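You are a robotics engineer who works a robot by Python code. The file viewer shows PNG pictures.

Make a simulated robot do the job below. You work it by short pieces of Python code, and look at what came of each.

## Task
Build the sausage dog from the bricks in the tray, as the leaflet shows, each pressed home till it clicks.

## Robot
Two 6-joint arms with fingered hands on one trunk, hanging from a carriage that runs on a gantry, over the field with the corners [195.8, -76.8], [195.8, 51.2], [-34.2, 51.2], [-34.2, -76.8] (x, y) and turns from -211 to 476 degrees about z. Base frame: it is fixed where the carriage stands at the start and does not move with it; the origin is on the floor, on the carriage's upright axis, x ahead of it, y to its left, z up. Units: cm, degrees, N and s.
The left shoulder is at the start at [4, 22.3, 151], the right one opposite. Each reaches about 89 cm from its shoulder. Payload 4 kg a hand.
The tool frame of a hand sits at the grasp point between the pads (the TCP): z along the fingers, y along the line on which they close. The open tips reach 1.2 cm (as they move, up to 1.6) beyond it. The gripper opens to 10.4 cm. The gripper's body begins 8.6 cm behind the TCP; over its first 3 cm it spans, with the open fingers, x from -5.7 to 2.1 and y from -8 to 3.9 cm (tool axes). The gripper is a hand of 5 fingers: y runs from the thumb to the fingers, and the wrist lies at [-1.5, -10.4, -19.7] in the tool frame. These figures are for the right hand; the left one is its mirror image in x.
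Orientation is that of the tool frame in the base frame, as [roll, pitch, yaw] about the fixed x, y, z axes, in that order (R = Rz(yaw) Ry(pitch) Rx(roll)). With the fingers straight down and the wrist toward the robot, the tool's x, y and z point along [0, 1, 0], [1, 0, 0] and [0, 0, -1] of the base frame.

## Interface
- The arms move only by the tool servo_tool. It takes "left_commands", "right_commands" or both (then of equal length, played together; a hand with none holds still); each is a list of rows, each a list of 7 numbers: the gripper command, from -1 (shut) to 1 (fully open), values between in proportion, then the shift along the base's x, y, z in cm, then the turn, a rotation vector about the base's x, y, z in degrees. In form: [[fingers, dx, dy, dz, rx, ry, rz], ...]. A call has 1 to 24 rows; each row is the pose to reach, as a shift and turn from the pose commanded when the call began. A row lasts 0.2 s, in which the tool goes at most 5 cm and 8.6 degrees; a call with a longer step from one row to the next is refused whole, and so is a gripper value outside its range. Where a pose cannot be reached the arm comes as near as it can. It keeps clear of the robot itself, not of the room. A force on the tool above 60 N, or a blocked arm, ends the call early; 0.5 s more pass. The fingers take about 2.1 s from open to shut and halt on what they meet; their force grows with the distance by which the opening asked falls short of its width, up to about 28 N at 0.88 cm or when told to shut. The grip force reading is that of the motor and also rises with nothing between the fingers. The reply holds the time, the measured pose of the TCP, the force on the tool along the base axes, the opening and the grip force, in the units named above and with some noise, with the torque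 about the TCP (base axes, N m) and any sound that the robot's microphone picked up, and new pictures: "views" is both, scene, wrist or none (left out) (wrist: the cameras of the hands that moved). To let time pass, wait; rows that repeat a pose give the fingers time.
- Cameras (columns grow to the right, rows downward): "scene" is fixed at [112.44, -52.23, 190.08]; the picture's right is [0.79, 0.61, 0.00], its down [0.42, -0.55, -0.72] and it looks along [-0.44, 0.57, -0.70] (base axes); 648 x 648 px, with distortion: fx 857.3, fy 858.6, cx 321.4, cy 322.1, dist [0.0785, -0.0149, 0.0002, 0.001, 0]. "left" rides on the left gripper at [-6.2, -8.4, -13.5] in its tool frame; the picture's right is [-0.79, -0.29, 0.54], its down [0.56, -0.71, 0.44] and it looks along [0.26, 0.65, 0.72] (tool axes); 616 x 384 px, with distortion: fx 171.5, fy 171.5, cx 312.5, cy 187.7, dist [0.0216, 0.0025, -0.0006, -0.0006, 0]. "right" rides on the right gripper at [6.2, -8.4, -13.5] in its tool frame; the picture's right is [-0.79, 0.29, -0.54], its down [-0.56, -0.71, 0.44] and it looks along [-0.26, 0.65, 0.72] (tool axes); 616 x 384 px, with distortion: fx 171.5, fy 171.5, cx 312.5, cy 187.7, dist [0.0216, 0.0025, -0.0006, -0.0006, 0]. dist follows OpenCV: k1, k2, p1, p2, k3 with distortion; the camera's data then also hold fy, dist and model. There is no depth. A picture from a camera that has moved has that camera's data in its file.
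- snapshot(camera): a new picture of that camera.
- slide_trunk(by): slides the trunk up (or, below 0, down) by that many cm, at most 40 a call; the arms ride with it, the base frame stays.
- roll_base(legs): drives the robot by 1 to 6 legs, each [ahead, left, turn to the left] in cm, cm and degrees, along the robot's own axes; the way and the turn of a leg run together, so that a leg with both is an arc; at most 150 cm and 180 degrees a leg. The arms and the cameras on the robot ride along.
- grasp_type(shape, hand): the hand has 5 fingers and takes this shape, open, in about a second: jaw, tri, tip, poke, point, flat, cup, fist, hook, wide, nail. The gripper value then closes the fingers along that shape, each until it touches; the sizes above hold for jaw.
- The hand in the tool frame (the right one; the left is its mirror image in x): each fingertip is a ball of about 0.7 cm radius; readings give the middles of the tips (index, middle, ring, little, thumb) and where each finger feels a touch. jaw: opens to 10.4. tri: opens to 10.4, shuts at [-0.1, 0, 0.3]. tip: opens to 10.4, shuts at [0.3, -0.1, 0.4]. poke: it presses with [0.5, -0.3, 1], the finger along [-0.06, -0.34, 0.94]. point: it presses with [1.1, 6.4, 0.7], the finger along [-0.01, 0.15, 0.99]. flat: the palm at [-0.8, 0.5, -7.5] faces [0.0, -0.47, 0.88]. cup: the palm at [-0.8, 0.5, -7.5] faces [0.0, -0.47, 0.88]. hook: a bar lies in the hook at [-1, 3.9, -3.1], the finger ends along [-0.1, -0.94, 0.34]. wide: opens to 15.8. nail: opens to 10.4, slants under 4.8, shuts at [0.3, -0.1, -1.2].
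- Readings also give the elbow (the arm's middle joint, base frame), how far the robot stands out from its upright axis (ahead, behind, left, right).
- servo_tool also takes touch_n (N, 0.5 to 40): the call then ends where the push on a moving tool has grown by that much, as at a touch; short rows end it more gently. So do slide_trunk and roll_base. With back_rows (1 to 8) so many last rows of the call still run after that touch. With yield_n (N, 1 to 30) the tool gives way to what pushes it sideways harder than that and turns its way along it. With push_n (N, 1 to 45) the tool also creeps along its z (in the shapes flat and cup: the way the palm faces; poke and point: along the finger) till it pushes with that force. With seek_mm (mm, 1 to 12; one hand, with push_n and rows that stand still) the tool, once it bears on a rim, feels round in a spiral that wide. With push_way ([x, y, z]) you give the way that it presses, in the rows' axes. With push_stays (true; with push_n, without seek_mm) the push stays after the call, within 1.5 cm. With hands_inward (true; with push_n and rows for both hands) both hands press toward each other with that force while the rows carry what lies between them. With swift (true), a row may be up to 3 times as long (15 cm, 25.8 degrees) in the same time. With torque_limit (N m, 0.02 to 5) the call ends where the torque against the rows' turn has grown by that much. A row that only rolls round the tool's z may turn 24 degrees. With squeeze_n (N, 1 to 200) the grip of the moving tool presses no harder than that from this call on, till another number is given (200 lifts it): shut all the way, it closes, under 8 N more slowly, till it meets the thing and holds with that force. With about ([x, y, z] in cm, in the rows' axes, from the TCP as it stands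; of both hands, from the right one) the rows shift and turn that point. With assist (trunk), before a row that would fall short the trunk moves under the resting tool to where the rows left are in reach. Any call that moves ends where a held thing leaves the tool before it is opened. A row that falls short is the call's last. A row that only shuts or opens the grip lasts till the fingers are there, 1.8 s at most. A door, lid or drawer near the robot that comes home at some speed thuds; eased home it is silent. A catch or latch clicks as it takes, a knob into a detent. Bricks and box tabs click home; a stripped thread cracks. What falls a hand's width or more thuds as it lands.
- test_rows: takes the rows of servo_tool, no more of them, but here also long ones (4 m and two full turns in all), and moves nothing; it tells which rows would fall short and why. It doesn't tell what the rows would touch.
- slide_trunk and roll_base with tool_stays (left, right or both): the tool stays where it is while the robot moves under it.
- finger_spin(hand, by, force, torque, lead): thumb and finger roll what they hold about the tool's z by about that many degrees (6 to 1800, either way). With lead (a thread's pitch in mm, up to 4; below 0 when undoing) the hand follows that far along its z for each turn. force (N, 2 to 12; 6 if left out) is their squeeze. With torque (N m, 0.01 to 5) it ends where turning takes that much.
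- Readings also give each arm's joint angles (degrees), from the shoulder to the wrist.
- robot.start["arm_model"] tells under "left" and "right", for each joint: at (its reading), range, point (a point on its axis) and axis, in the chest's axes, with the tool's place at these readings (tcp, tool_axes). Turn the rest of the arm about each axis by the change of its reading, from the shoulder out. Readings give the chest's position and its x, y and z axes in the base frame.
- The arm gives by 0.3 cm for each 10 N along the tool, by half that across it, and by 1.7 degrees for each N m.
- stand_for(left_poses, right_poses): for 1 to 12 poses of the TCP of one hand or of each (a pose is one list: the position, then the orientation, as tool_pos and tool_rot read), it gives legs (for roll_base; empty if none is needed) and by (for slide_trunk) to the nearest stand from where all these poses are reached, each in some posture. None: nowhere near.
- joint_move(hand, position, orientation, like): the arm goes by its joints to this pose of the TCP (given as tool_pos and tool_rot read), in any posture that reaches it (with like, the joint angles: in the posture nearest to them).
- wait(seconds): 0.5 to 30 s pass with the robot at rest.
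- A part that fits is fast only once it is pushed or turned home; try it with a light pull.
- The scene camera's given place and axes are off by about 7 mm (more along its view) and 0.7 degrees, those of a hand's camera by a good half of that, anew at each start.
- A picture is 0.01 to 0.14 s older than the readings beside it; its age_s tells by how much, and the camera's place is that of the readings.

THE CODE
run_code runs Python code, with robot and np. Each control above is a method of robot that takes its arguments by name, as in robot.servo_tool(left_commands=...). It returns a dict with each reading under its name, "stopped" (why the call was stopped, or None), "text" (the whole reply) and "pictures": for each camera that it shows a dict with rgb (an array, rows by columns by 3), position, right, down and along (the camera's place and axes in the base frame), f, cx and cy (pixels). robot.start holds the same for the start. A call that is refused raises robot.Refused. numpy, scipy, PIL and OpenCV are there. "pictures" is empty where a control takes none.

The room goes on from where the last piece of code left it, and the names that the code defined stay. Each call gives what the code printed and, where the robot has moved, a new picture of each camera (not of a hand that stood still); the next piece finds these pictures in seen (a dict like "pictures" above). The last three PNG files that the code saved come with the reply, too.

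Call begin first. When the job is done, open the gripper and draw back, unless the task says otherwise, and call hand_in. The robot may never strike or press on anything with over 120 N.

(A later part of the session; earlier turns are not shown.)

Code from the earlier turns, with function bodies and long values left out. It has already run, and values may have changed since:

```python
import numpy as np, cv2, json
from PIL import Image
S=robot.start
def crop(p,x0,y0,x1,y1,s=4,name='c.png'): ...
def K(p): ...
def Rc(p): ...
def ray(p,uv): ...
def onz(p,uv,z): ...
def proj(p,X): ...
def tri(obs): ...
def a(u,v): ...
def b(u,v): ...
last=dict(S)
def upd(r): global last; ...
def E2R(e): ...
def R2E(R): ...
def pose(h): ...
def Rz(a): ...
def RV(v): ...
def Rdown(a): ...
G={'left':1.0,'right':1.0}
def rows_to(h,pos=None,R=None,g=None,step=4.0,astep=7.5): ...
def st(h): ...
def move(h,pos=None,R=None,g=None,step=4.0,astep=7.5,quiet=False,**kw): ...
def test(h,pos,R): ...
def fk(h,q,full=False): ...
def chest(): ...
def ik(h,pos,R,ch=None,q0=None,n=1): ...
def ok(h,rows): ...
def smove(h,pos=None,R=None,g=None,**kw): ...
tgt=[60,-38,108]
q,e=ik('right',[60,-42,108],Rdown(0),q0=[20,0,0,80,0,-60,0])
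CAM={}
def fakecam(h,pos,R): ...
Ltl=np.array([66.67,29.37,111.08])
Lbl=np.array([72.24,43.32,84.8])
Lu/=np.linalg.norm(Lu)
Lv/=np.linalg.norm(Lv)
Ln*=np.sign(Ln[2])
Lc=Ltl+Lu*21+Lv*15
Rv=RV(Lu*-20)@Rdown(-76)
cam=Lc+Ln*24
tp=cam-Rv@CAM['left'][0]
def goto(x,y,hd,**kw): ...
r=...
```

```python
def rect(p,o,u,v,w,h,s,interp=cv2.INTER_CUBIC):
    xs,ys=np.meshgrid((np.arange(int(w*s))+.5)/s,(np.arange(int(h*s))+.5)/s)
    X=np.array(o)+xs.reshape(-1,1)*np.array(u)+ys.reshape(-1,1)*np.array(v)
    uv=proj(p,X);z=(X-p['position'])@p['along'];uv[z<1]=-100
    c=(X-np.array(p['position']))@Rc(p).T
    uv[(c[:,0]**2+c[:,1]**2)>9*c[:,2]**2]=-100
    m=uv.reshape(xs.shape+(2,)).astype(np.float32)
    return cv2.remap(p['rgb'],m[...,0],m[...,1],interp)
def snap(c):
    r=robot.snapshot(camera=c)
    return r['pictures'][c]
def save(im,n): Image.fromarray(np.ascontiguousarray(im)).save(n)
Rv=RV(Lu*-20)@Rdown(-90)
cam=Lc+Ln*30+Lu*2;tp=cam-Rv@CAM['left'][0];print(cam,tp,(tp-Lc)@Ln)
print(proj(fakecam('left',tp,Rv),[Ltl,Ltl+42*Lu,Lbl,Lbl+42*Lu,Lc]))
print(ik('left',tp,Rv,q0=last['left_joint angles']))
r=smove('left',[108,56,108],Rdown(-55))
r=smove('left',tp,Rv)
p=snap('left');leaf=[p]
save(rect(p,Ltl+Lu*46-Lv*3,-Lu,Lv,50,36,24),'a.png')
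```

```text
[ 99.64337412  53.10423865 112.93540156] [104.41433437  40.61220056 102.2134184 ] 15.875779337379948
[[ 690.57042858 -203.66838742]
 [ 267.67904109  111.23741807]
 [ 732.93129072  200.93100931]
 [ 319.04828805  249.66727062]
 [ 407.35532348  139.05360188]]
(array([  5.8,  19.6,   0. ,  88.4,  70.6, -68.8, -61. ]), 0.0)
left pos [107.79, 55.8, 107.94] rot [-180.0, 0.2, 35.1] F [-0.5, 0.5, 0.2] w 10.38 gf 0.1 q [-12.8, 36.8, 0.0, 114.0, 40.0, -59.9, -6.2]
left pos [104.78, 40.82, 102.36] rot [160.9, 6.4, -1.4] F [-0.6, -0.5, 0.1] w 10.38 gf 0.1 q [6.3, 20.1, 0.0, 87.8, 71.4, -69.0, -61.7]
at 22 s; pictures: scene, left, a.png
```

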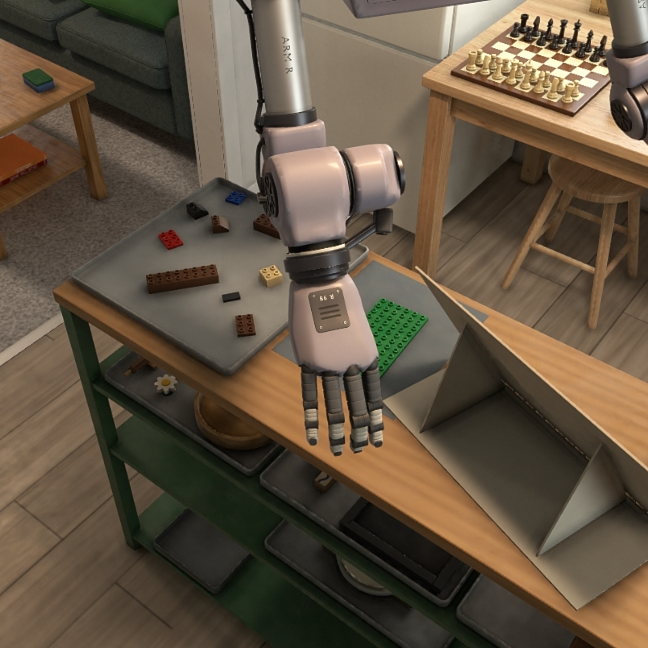

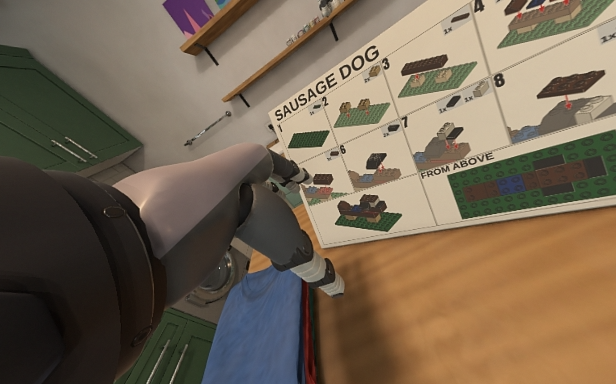

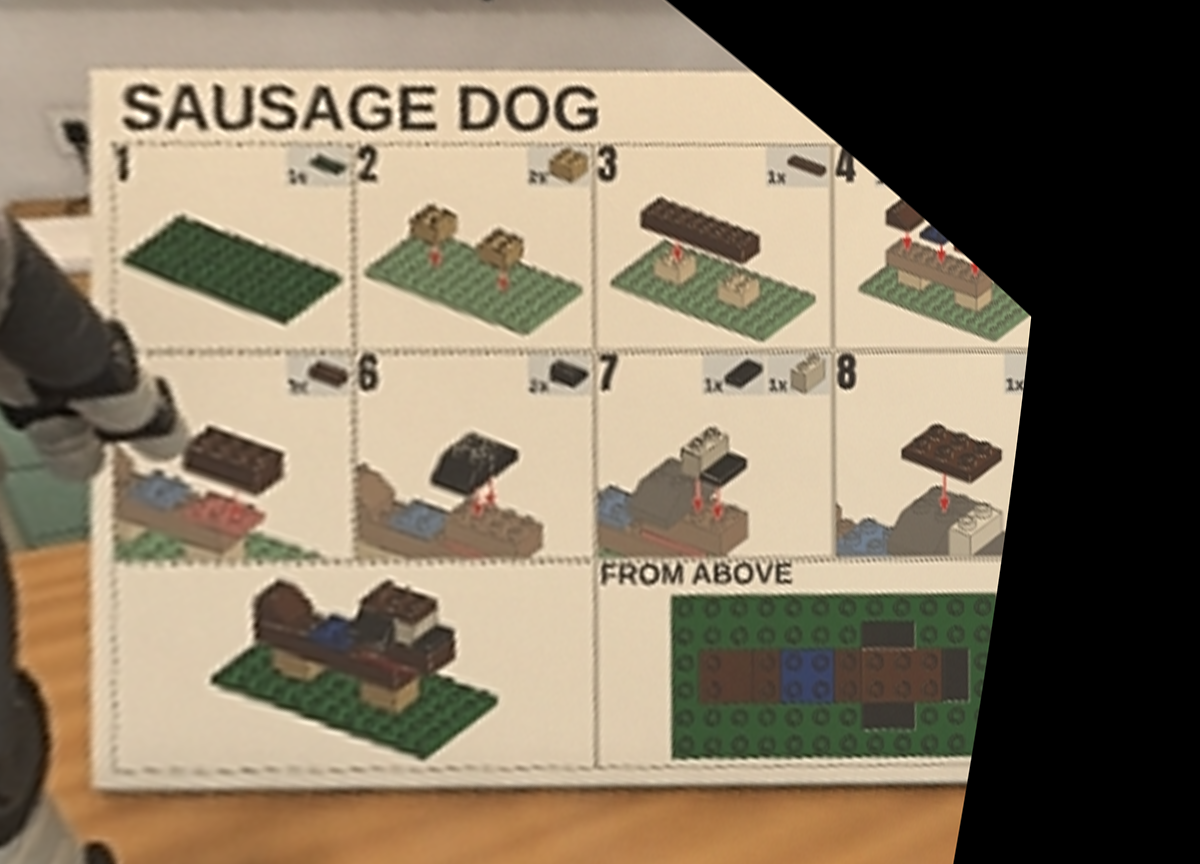

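```python
LO=Ltl+Lu*42.2
def Lp(a,b): return LO-Lu*a+Lv*b
r=upd(robot.servo_tool(left_commands=[[-0.85,0,0,0,0,0,0]]*3));G['left']=-0.85
print(last['left_fingertips'])
handpts=np.array([[x,y,z] for x in(-2.4,6.1) for y in(-3,4.5) for z in(1.1,)]+[[x,y,z] for x in(-2.4,6.1) for y in(-7,6) for z in(-6,)]+[[x,y,-12] for x in(-2.4,6.1) for y in(-9,5)])
def clear(tp,R):
    X=tp+handpts@R.T
    return ((X-Lc)@Ln).min().round(1),(X[:,2].min()-85).round(1)
Rv=RV(Lu*-22)@Rdown(-90)
for a_,b_ in[(11,7),(21,7),(31,7),(36,7),(11,16),(21,16),(31,16),(31,20)]:
    cam=Lp(a_-2,b_)+Ln*20;tp=cam-Rv@CAM['left'][0]
    print(a_,b_,tp.round(1),clear(tp,Rv),proj(fakecam('left',tp,Rv),[Lp(a_-5,b_-4),Lp(a_+5,b_-4),Lp(a_+5,b_+4)]).round().tolist(),ik('left',tp,Rv,q0=last['left_joint angles']))
```

```text
[[-0.58, 1.06, 0.39], [1.09, 1.15, 0.46], [2.72, 1.13, 0.09], [4.61, 1.19, -1.16], [0.01, -1.24, 0.21]]
11 7 [109.6  24.9 104.6] (np.float64(1.7), np.float64(16.7)) [[354.0, 127.0], [473.0, 70.0], [502.0, 163.0]] (array([ 30.3,   4.2,   0. ,  60.9,  58.1, -67.7, -65. ]), 0.0)
21 7 [100.2  28.3 104.6] (np.float64(1.7), np.float64(16.7)) [[354.0, 127.0], [473.0, 70.0], [502.0, 163.0]] (array([ 10.7,   1.2,   0. ,  89.4,  52.4, -71.5, -56.1]), 0.0)
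31 7 [ 90.8  31.7 104.6] (np.float64(1.7), np.float64(16.7)) [[354.0, 127.0], [473.0, 70.0], [502.0, 163.0]] (array([ -5.4,  -3.9,   0. , 107.8,  47.2, -73.8, -55.1]), 0.0)
36 7 [ 86.1  33.4 104.6] (np.float64(1.7), np.float64(16.7)) [[354.0, 127.0], [473.0, 70.0], [502.0, 163.0]] (array([-13.2,  -7.6,   0. , 114.9,  44.6, -74.8, -57.1]), 0.0)
11 16 [111.1  29.1  96.7] (np.float64(1.7), np.float64(8.9)) [[354.0, 127.0], [473.0, 70.0], [502.0, 163.0]] (array([ 43.9,   8.5,   0. ,  21. ,  72.6, -60.2, -93.7]), 0.16)
21 16 [101.7  32.5  96.7] (np.float64(1.7), np.float64(8.9)) [[354.0, 127.0], [473.0, 70.0], [502.0, 163.0]] (array([ 11.8,   7. ,   0. ,  73.7,  63.4, -64.5, -70. ]), 0.0)
31 16 [92.3 35.9 96.7] (np.float64(1.7), np.float64(8.9)) [[354.0, 127.0], [473.0, 70.0], [502.0, 163.0]] (array([ -5.6,   4.5,   0. ,  94.1,  59.4, -64.2, -65.9]), 0.0)
31 20 [93.  37.7 93.3] (np.float64(1.7), np.float64(5.4)) [[354.0, 127.0], [473.0, 70.0], [502.0, 163.0]] (array([ -4.3,   7.2,   0. ,  86.2,  65.2, -61.2, -72.6]), 0.0)
at 24 s; pictures: scene, left
```

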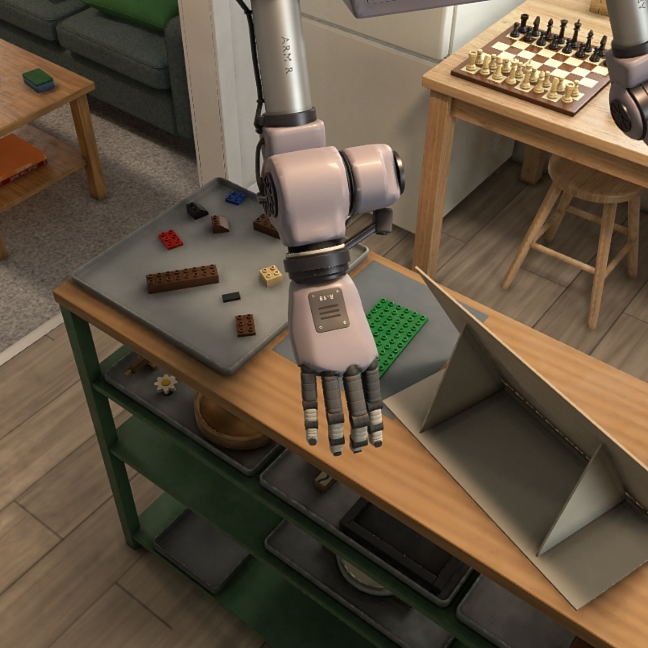

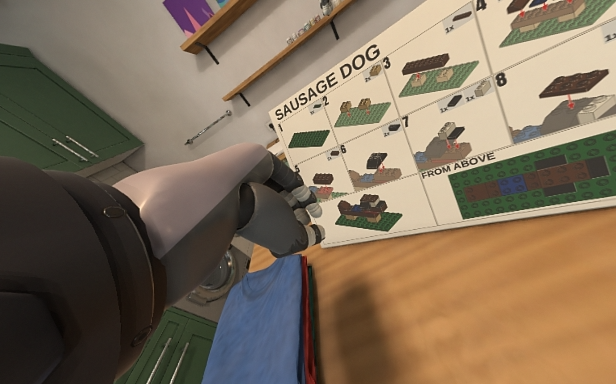

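```python
def lview(a_,b_,d=22):
    cam=Lp(a_-2,b_)+Ln*d;tp=cam-Rv@CAM['left'][0]
    r=smove('left',tp,Rv,touch_n=6,quiet=True)
    assert not r['stopped']
    ps=[snap('left') for i in range(3)];p=dict(ps[0]);p['rgb']=np.mean([q['rgb'] for q in ps],0).round().astype(np.uint8)
    leaf.append(p);return p
def lrect(p,a0,b0,w,h,s): return rect(p,Lp(a0,b0),-Lu,Lv,w,h,s)
p1=lview(13,7);save(lrect(p1,0,2,23,19,56),'a.png')
p2=lview(23,7);save(lrect(p2,10,2,23,19,56),'b.png')
p3=lview(33,7);save(lrect(p3,20,2,23,19,56),'c.png')
```

```text
at 39 s; pictures: scene, left, a.png, b.png, c.png
```

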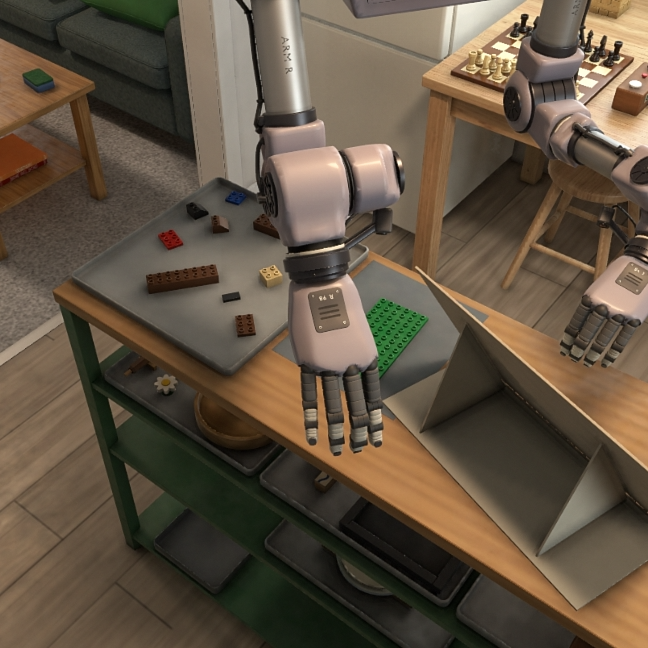

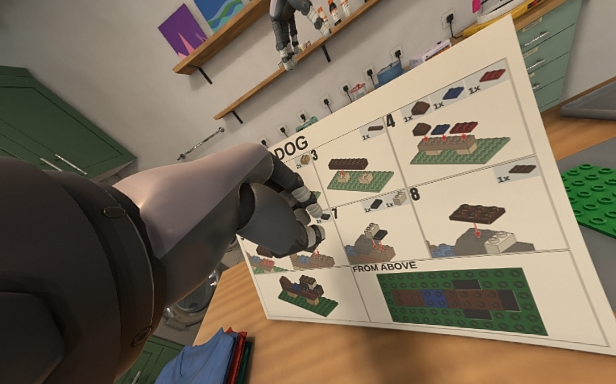

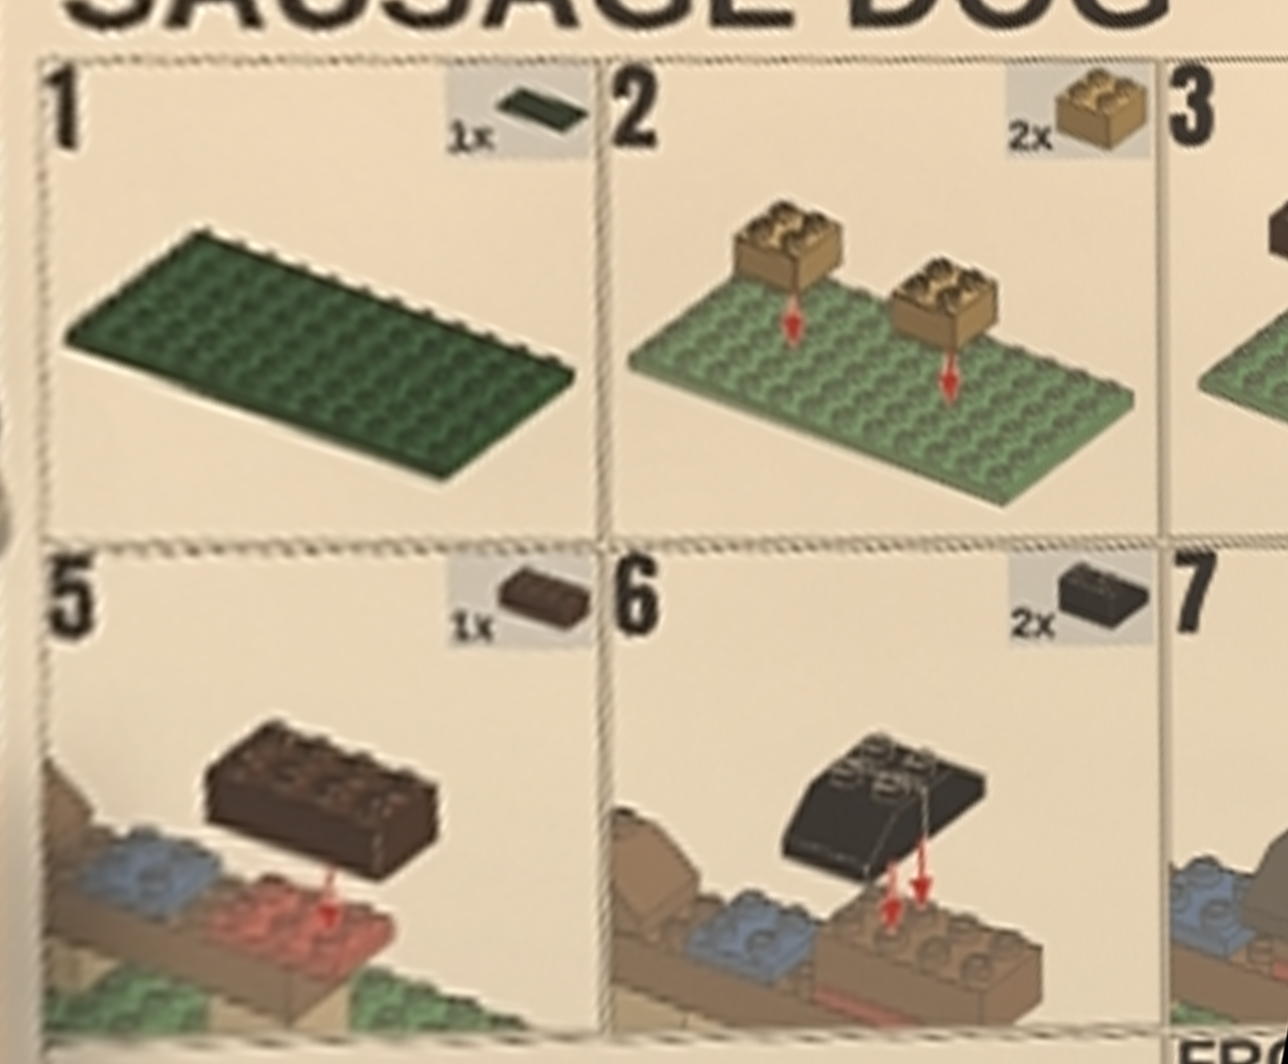

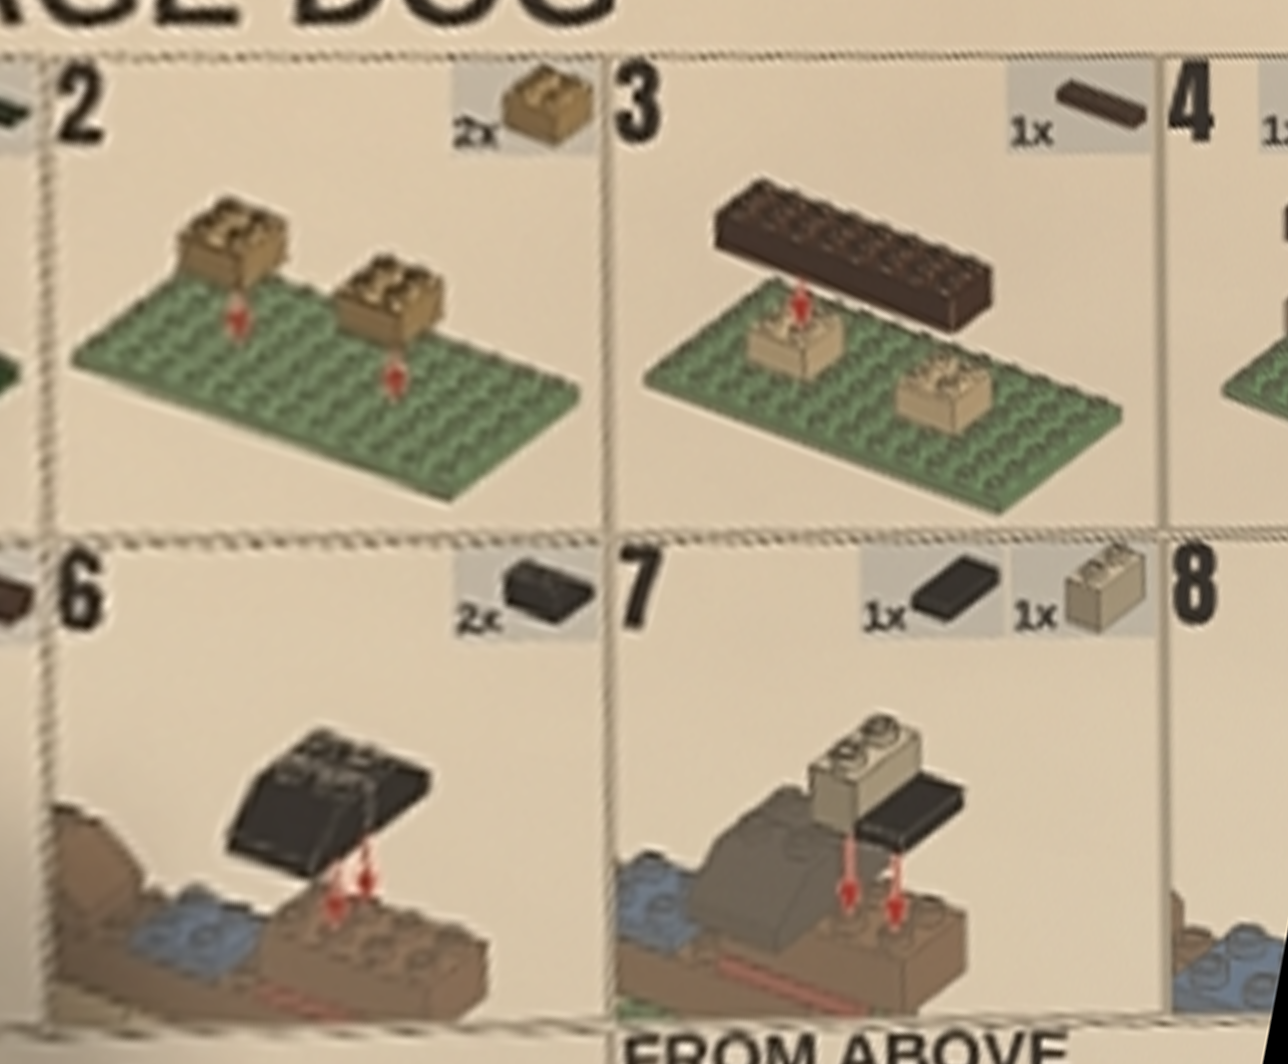

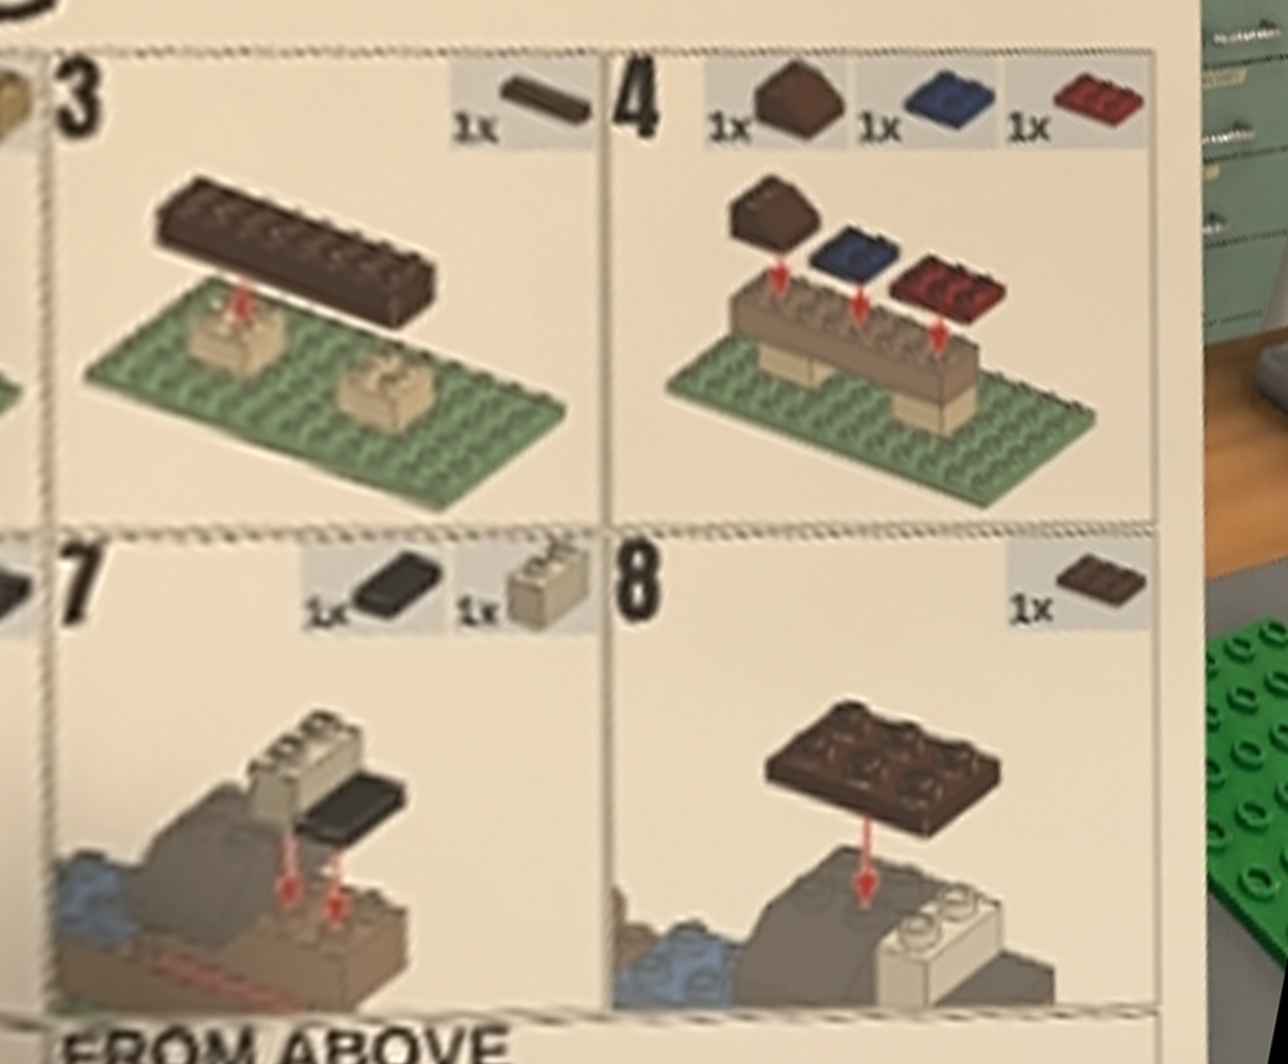

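```python
p4=lview(29,9,21);save(lrect(p4,30.5,2.5,11,9.5,110),'a.png')
p5=lview(26,18,22);save(lrect(p5,21,19.5,21,10,64),'b.png')
p6=lview(13,14,22);save(lrect(p6,2,19.5,16,10,80),'c.png')
```

```text
at 51 s; pictures: scene, left, a.png, b.png, c.png
```

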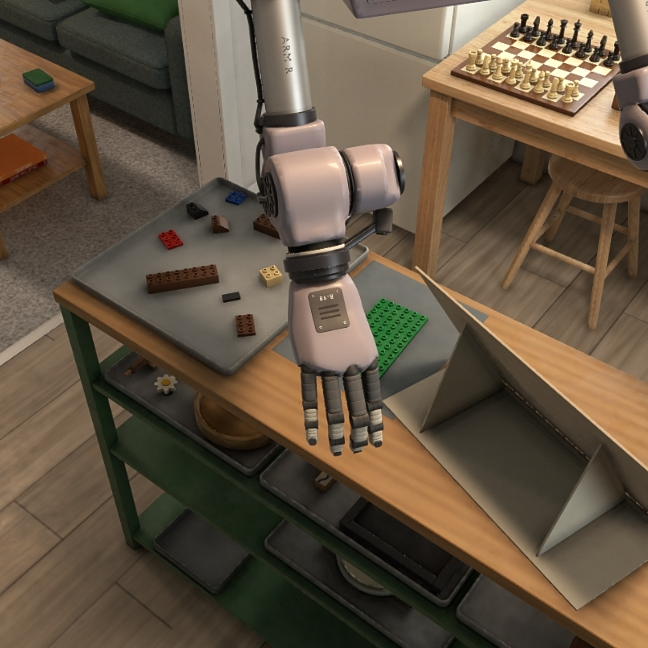

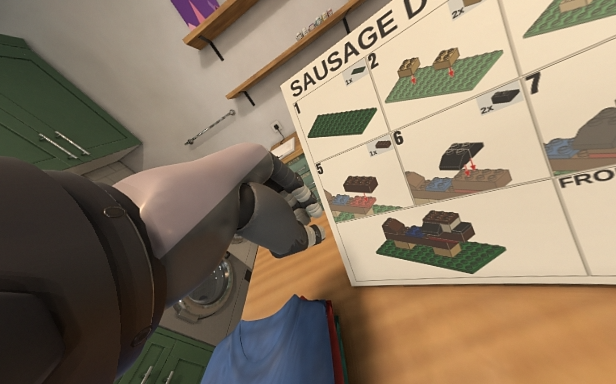

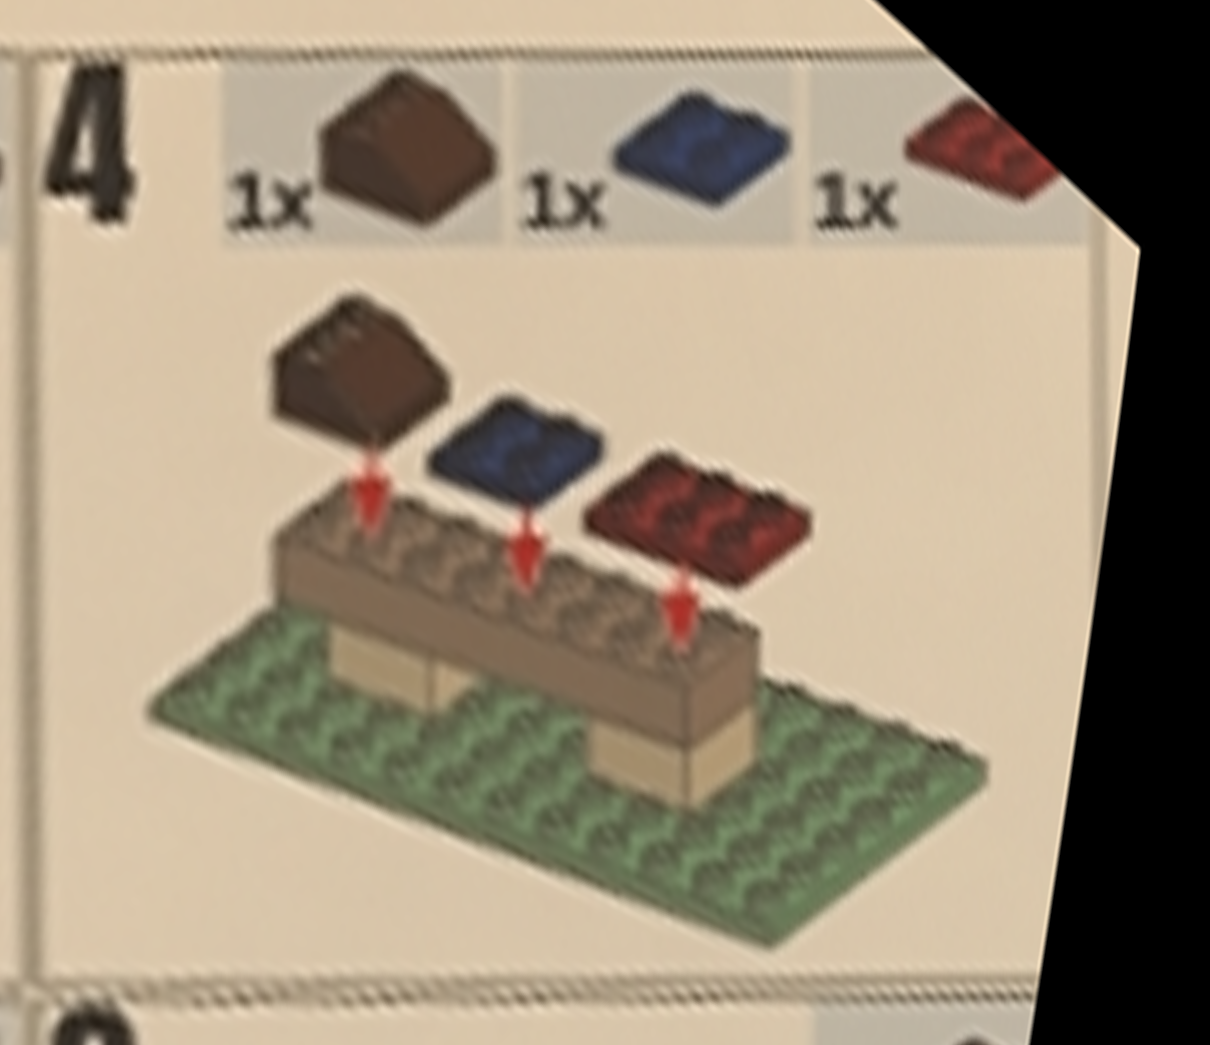

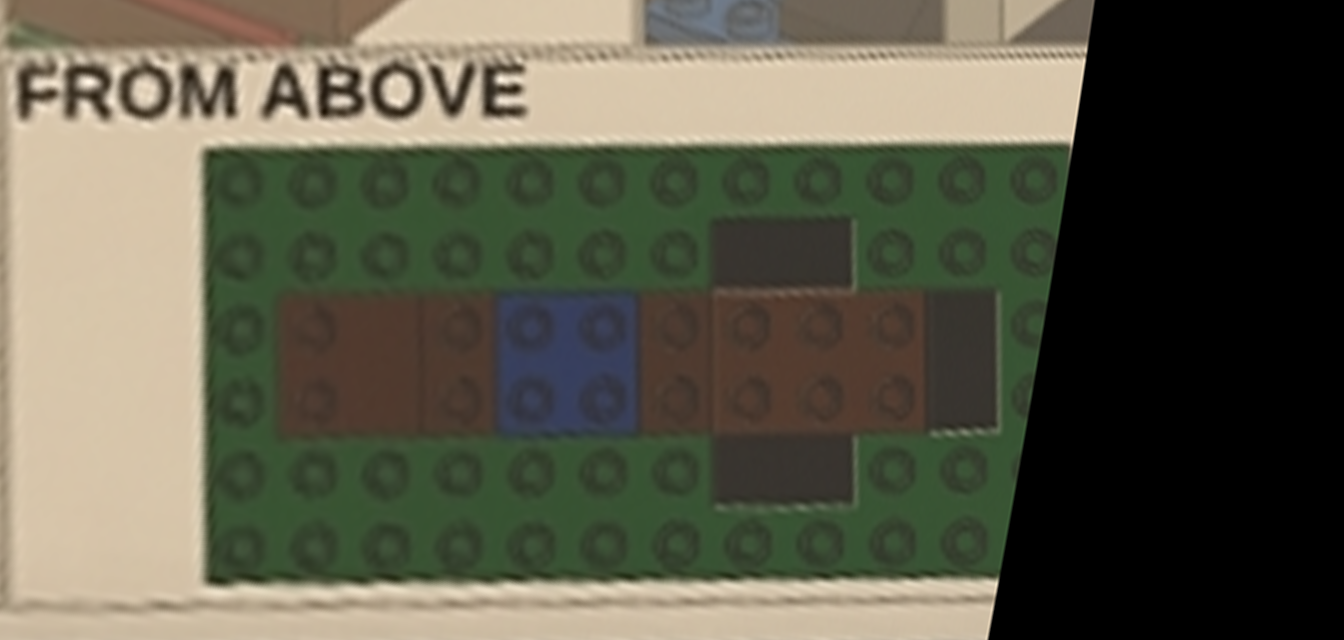

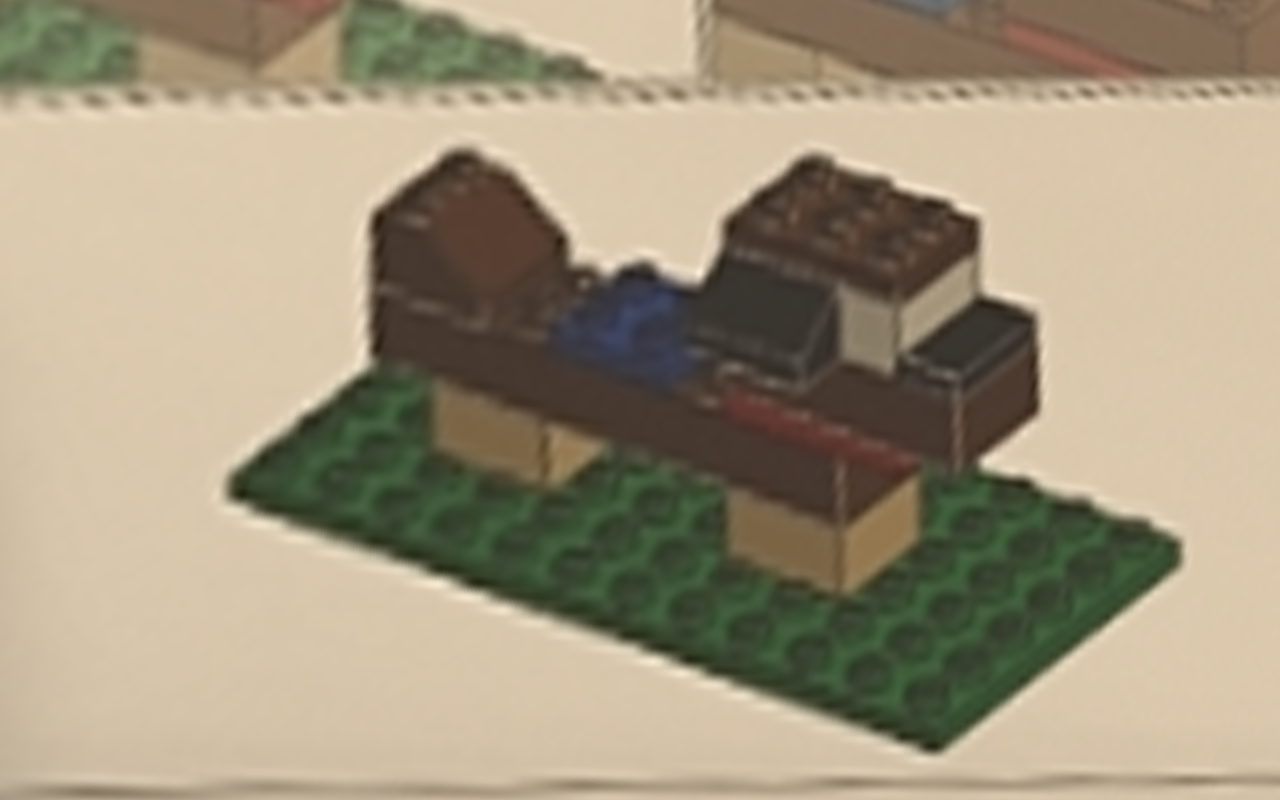

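```python
r=smove('left',[108,48,108],Rdown(-70))
r=smove('left',[108,50,120],Rdown(-35))
r=goto(0,12,-35)
r=goto(0,12,0)
st('left');st('right')
r=upd(robot.grasp_type(shape='tip',hand='left'));G['left']=1.0;print(r['text'])
```

```text
left pos [108.08, 47.9, 108.28] rot [180.0, 0.0, 19.7] F [-0.6, -0.2, 0.3] w 0.9 gf 0.0 q [1.3, 23.2, 0.0, 108.2, 41.1, -74.9, -27.0]
left pos [107.76, 50.3, 120.03] rot [180.0, 0.2, 55.0] F [-0.4, 0.2, -0.2] w 0.9 gf 0.1 q [1.7, 22.1, 0.0, 128.0, 17.8, -90.6, 13.8]
[-0.83, 12.17, -35.8] [59.7, 9.4, 42.0, 33.3]
[0.41, 12.05, -0.2] [59.7, 9.4, 42.0, 33.3]
left pos [45.68, 45.45, 120.03] rot [179.9, 0.2, 90.2] F [-0.4, -0.5, -0.1] w 0.9 gf 0.0 q [1.7, 22.1, 0.0, 127.9, 17.9, -90.5, 13.7]
right pos [52.38, -15.09, 121.21] rot [-179.9, 0.3, 90.1] F [0.2, -0.2, 0.6] w 10.37 gf 0.1 q [16.8, 0.0, 0.0, 115.5, -0.1, -95.3, -0.3]
t: 61.9
left_tool_pos: [45.67, 45.49, 120.03]
left_tool_rot: [179.9, 0.1, 90.2]
left_ft_force: [-0.9, -0.3, 0.1]
left_ft_torque: [-0.02, 0.0, -0.02]
left_gripper_width: 10.3
left_grip_force: 0.0
left_shape: tip
left_fingertips: [[-1.1, 5.67, 0.38], [0.98, -0.5, -4.43], [2.56, -0.85, -5.4], [4.27, -1.03, -5.77], [-0.01, -5.86, 0.19]]
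left_joint angles: [1.7, 22.1, 0.0, 127.9, 17.8, -90.6, 13.6]
left_elbow: [8.46, 47.22, 122.6]
right_tool_pos: [52.38, -15.06, 121.2]
right_tool_rot: [-179.9, 0.2, 90.1]
right_ft_force: [0.2, 0.6, -0.4]
right_ft_torque: [0.02, -0.01, -0.01]
right_gripper_width: 10.37
right_grip_force: 0.1
right_shape: jaw
right_fingertips: [[1.1, 5.78, 0.31], [-0.98, 5.89, 0.36], [-3.14, 5.87, -0.09], [-5.49, 5.47, -1.74], [0.1, -5.88, 0.17]]
right_joint angles: [16.7, 0.0, 0.0, 115.5, -0.1, -95.3, -0.3]
right_elbow: [17.34, -10.33, 122.33]
trunk travel left (down, up): [-79.8, 0.2]
robot x, y, heading: [0.41, 12.05, -0.2]
stands out: [59.7, 9.4, 42.0, 33.3]
chest position: [0.33, 12.07, 154.48]
chest axes: [[1.0, -0.0009, 0.0], [0.0009, 1.0, 0.0], [0.0, 0.0, 1.0]]
stops so far: 2
at 62 s; pictures: scene, right, left
```

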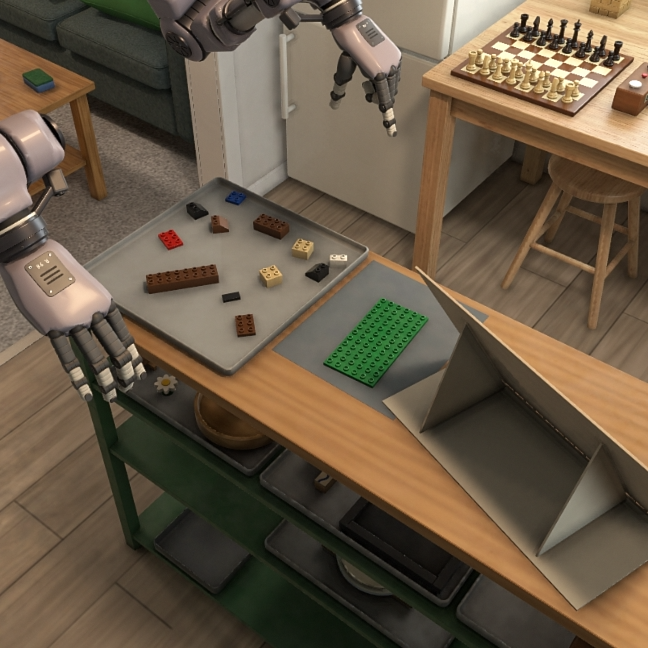

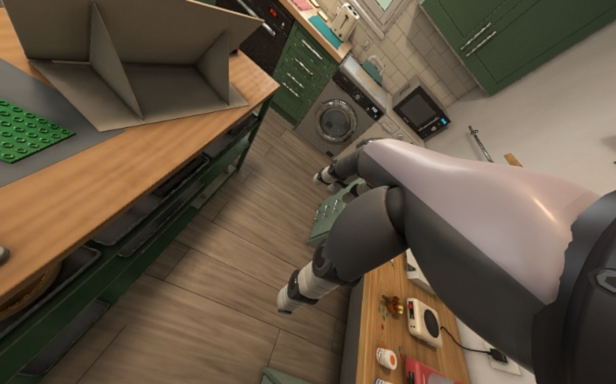

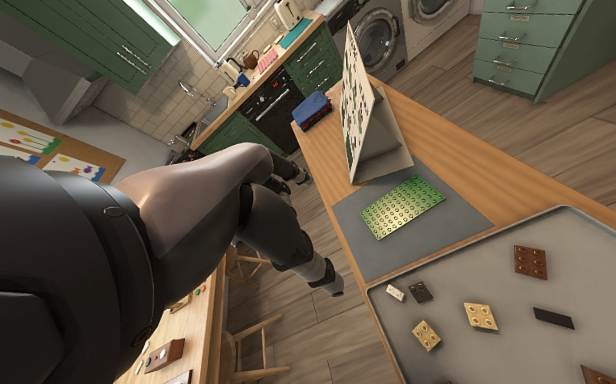

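```python
r=upd(robot.slide_trunk(by=-10));st('left')
def grip(h,g,n=2,**kw):
    G[h]=g;return upd(robot.servo_tool(**{h+'_commands':[[float(g),0,0,0,0,0,0]]*n},**kw))
r=grip('left',-0.2);print(last['left_fingertips'],last['left_gripper_width'])
def msnap(c,n=3):
    rs=[robot.snapshot(camera=c) for i in range(n)]
    ps=[r['pictures'][c] for r in rs];p=dict(ps[0])
    p['rgb']=np.mean([q['rgb'] for q in ps],0).round().astype(np.uint8)
    for k in('position','right','down','along'): p[k]=np.mean([q[k] for q in ps],0)
    p['raw']=[(q['position'],q['along']) for q in ps];p['r']=rs[0]
    return p
r=smove('left',[54,44,93],Rdown(0))
p=msnap('left');print(p['raw']);print(p['r'].keys(),p['r']['text'])
crop(p,280,60,616,384,3,'a.png')
```

```text
left pos [45.62, 45.44, 110.11] rot [179.9, 0.1, 90.2] F [-0.2, 0.1, 0.0] w 10.33 gf 0.1 q [1.7, 22.1, 0.0, 128.0, 17.8, -90.7, 13.6]
[[-0.78, 2.67, 0.43], [0.97, -0.4, -4.7], [2.54, -0.73, -5.62], [4.2, -0.95, -6.15], [0.02, -3.0, 0.35]] 4.2
left pos [53.91, 44.23, 92.71] rot [-179.9, 0.1, 90.2] F [0.0, -0.1, -0.4] w 4.2 gf 0.0 q [9.0, 7.8, 0.0, 88.8, 7.9, -61.1, 0.1]
[(array([ 45.65,  38.1 , 106.31]), array([ 0.6439,  0.2553, -0.7212])), (array([ 45.65,  38.1 , 106.31]), array([ 0.6439,  0.2553, -0.7212])), (array([ 45.65,  38.1 , 106.31]), array([ 0.6439,  0.2553, -0.7212]))]
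dict_keys(['stopped', 'text', 'taken', 'pictures']) taken
at 67 s; pictures: scene, right, left, a.png
```

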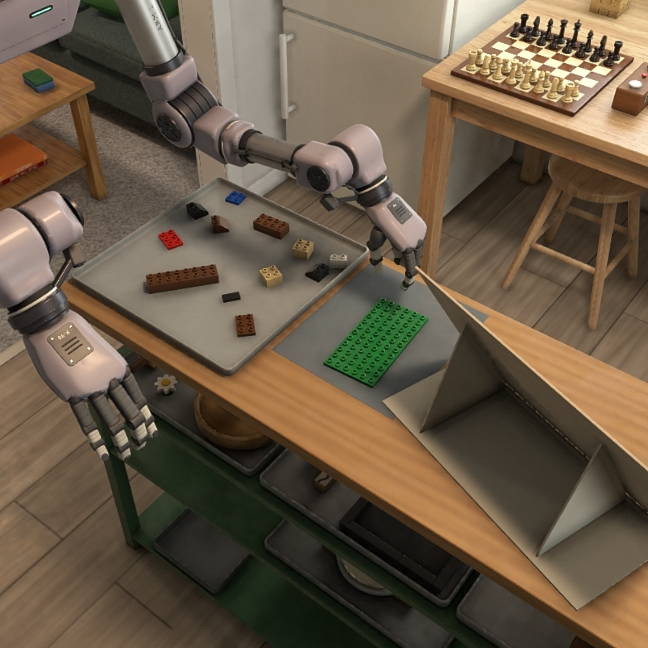

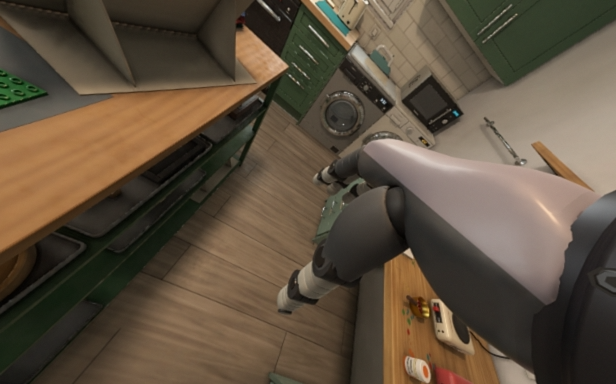

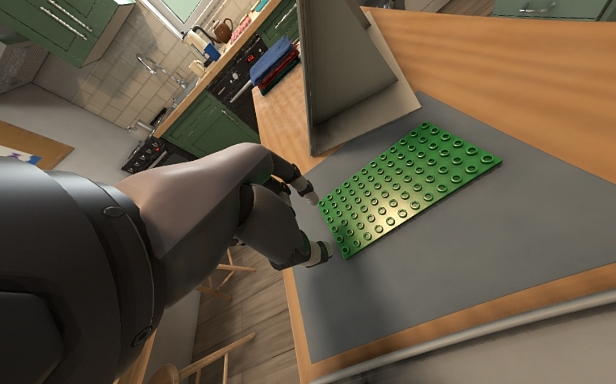

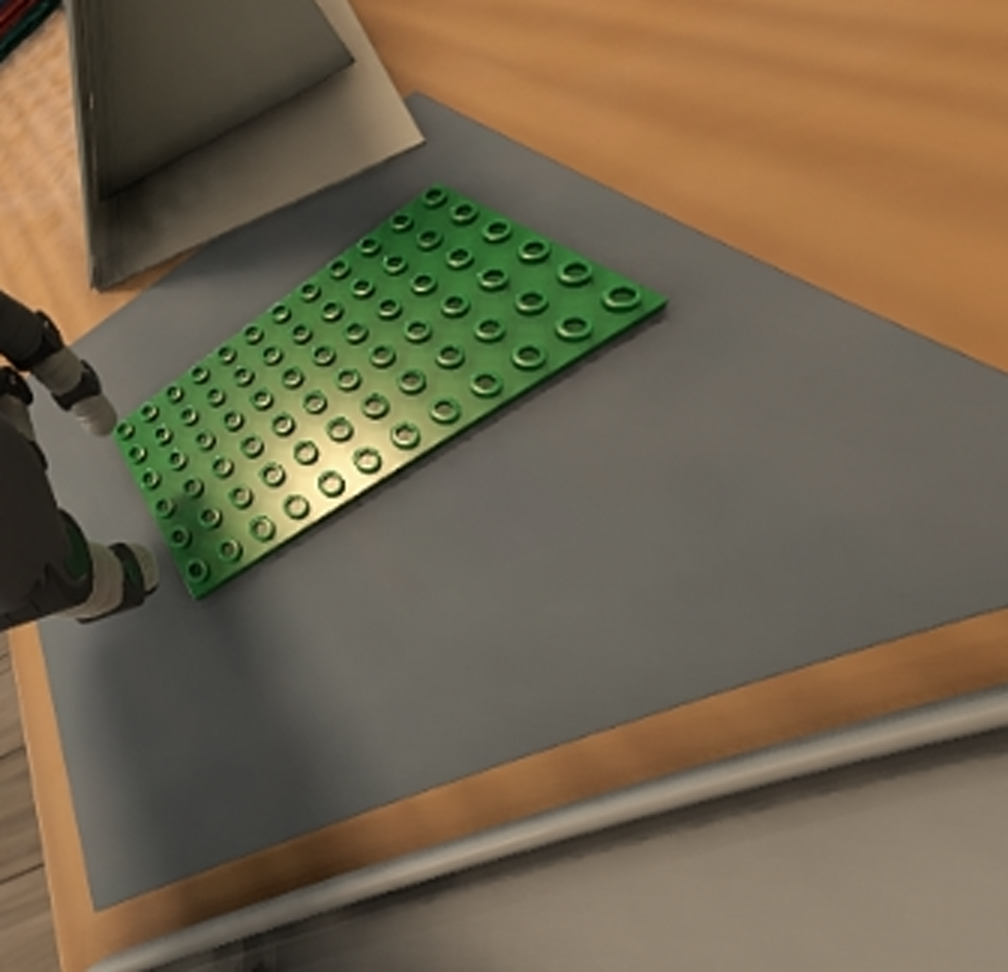

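```python
def rec(h='left',n=3):
    upd(robot.wait(seconds=0.5))
    p=msnap(h,n);p['tp'],p['Rt']=pose(h);p['q']=last[h+'_joint angles'];p['h']=h;del p['r']
    return p
cal=[rec()]
for pos,R in[([57,41,91],Rdown(0)),([57,46,92],Rdown(4)),([55,44,100],Rdown(0)),([57,44,93],Rdown(30)),([58,47,94],Rdown(55)),([56,38,93],Rdown(-30)),([57,32,93],Rdown(-60)),([56,38,94],RV([0,-15,0])@Rdown(-20)),([56,45,93],RV([15,0,0])@Rdown(0))]:
    q,e=ik('left',pos,R,q0=last['left_joint angles']);print(q,e)
    good,t=ok('left',rows_to('left',pos,R,None,8,12))
    if not good: print(t);continue
    r=move('left',pos,R)
    assert not r['stopped']
    cal.append(rec())
ims=[cv2.resize(p['rgb'],None,fx=.7,fy=.7) for p in cal]
while len(ims)%3: ims.append(ims[0]*0)
save(np.vstack([np.hstack(ims[i:i+3]) for i in range(0,len(ims),3)]),'a.png')
```

```text
[ 14.2   2.7   0.   79.2   2.9 -56.5  -0.5] 0.0
left pos [57.1, 40.76, 90.95] rot [-179.9, 0.2, 89.7] F [0.1, -0.8, 0.3] w 4.2 gf 0.1 q [14.4, 2.6, 0.0, 79.2, 3.1, -56.7, -0.9]
[ 14.5   8.4   0.   79.6   6.3 -57.2   3. ] 0.0
left pos [57.06, 46.32, 92.31] rot [-179.7, -0.2, 94.1] F [-0.6, 0.1, 0.5] w 4.2 gf 0.0 q [14.5, 8.6, 0.0, 80.1, 6.3, -58.1, 2.9]
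[ 12.3   8.7   0.   97.8   8.2 -73.    1.3] 0.0
left pos [54.83, 43.98, 100.05] rot [179.8, -0.1, 90.0] F [-0.2, -0.2, 0.1] w 4.2 gf 0.0 q [11.7, 8.5, 0.0, 98.4, 8.0, -72.8, 1.4]
[ 15.5  -0.1   0.   77.3 -20.2 -61.2  34.8] 0.0
left pos [57.18, 43.89, 92.84] rot [179.9, 0.0, 120.2] F [-0.1, -0.3, -0.1] w 4.2 gf 0.1 q [15.5, -0.2, 0.0, 77.1, -20.4, -61.1, 35.0]
[ 22.   -0.3   0.   67.6 -32.1 -69.5  61.2] 0.0
left pos [57.89, 47.03, 94.08] rot [179.9, 0.0, 145.4] F [0.4, -0.5, 0.3] w 4.2 gf 0.1 q [21.7, -0.4, 0.0, 68.1, -32.3, -69.9, 61.4]
[ 15.9   6.2   0.   84.   25.3 -68.1 -32.7] 0.0
left pos [55.96, 37.71, 92.94] rot [-179.7, 0.1, 60.0] F [0.3, 0.4, 0.1] w 4.2 gf 0.1 q [15.8, 5.8, 0.0, 84.1, 24.8, -68.3, -32.5]
[ 25.4   2.8   0.   72.6  34.8 -79.7 -61.5] 0.0
left pos [57.18, 32.02, 92.97] rot [179.6, 0.2, 29.9] F [-0.6, -0.1, 0.0] w 4.2 gf 0.0 q [25.4, 3.0, 0.0, 72.5, 35.4, -79.6, -61.7]
[  5.7   4.3   0.   92.9  19.8 -49.4 -26.2] 0.0
left pos [55.94, 38.06, 94.0] rot [165.9, -4.8, 70.9] F [-0.5, 0.1, -0.8] w 4.2 gf 0.1 q [5.5, 4.3, 0.0, 93.2, 19.8, -49.5, -25.9]
[ 12.6   1.4   0.   81.8 -12.7 -57.2  -1.5] 0.0
left pos [55.84, 45.09, 92.97] rot [-180.0, -14.8, 90.1] F [-0.5, -0.9, 0.1] w 4.2 gf 0.0 q [12.3, 1.5, 0.0, 82.1, -12.5, -57.4, -1.5]
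at 84 s; pictures: scene, left, a.png
```

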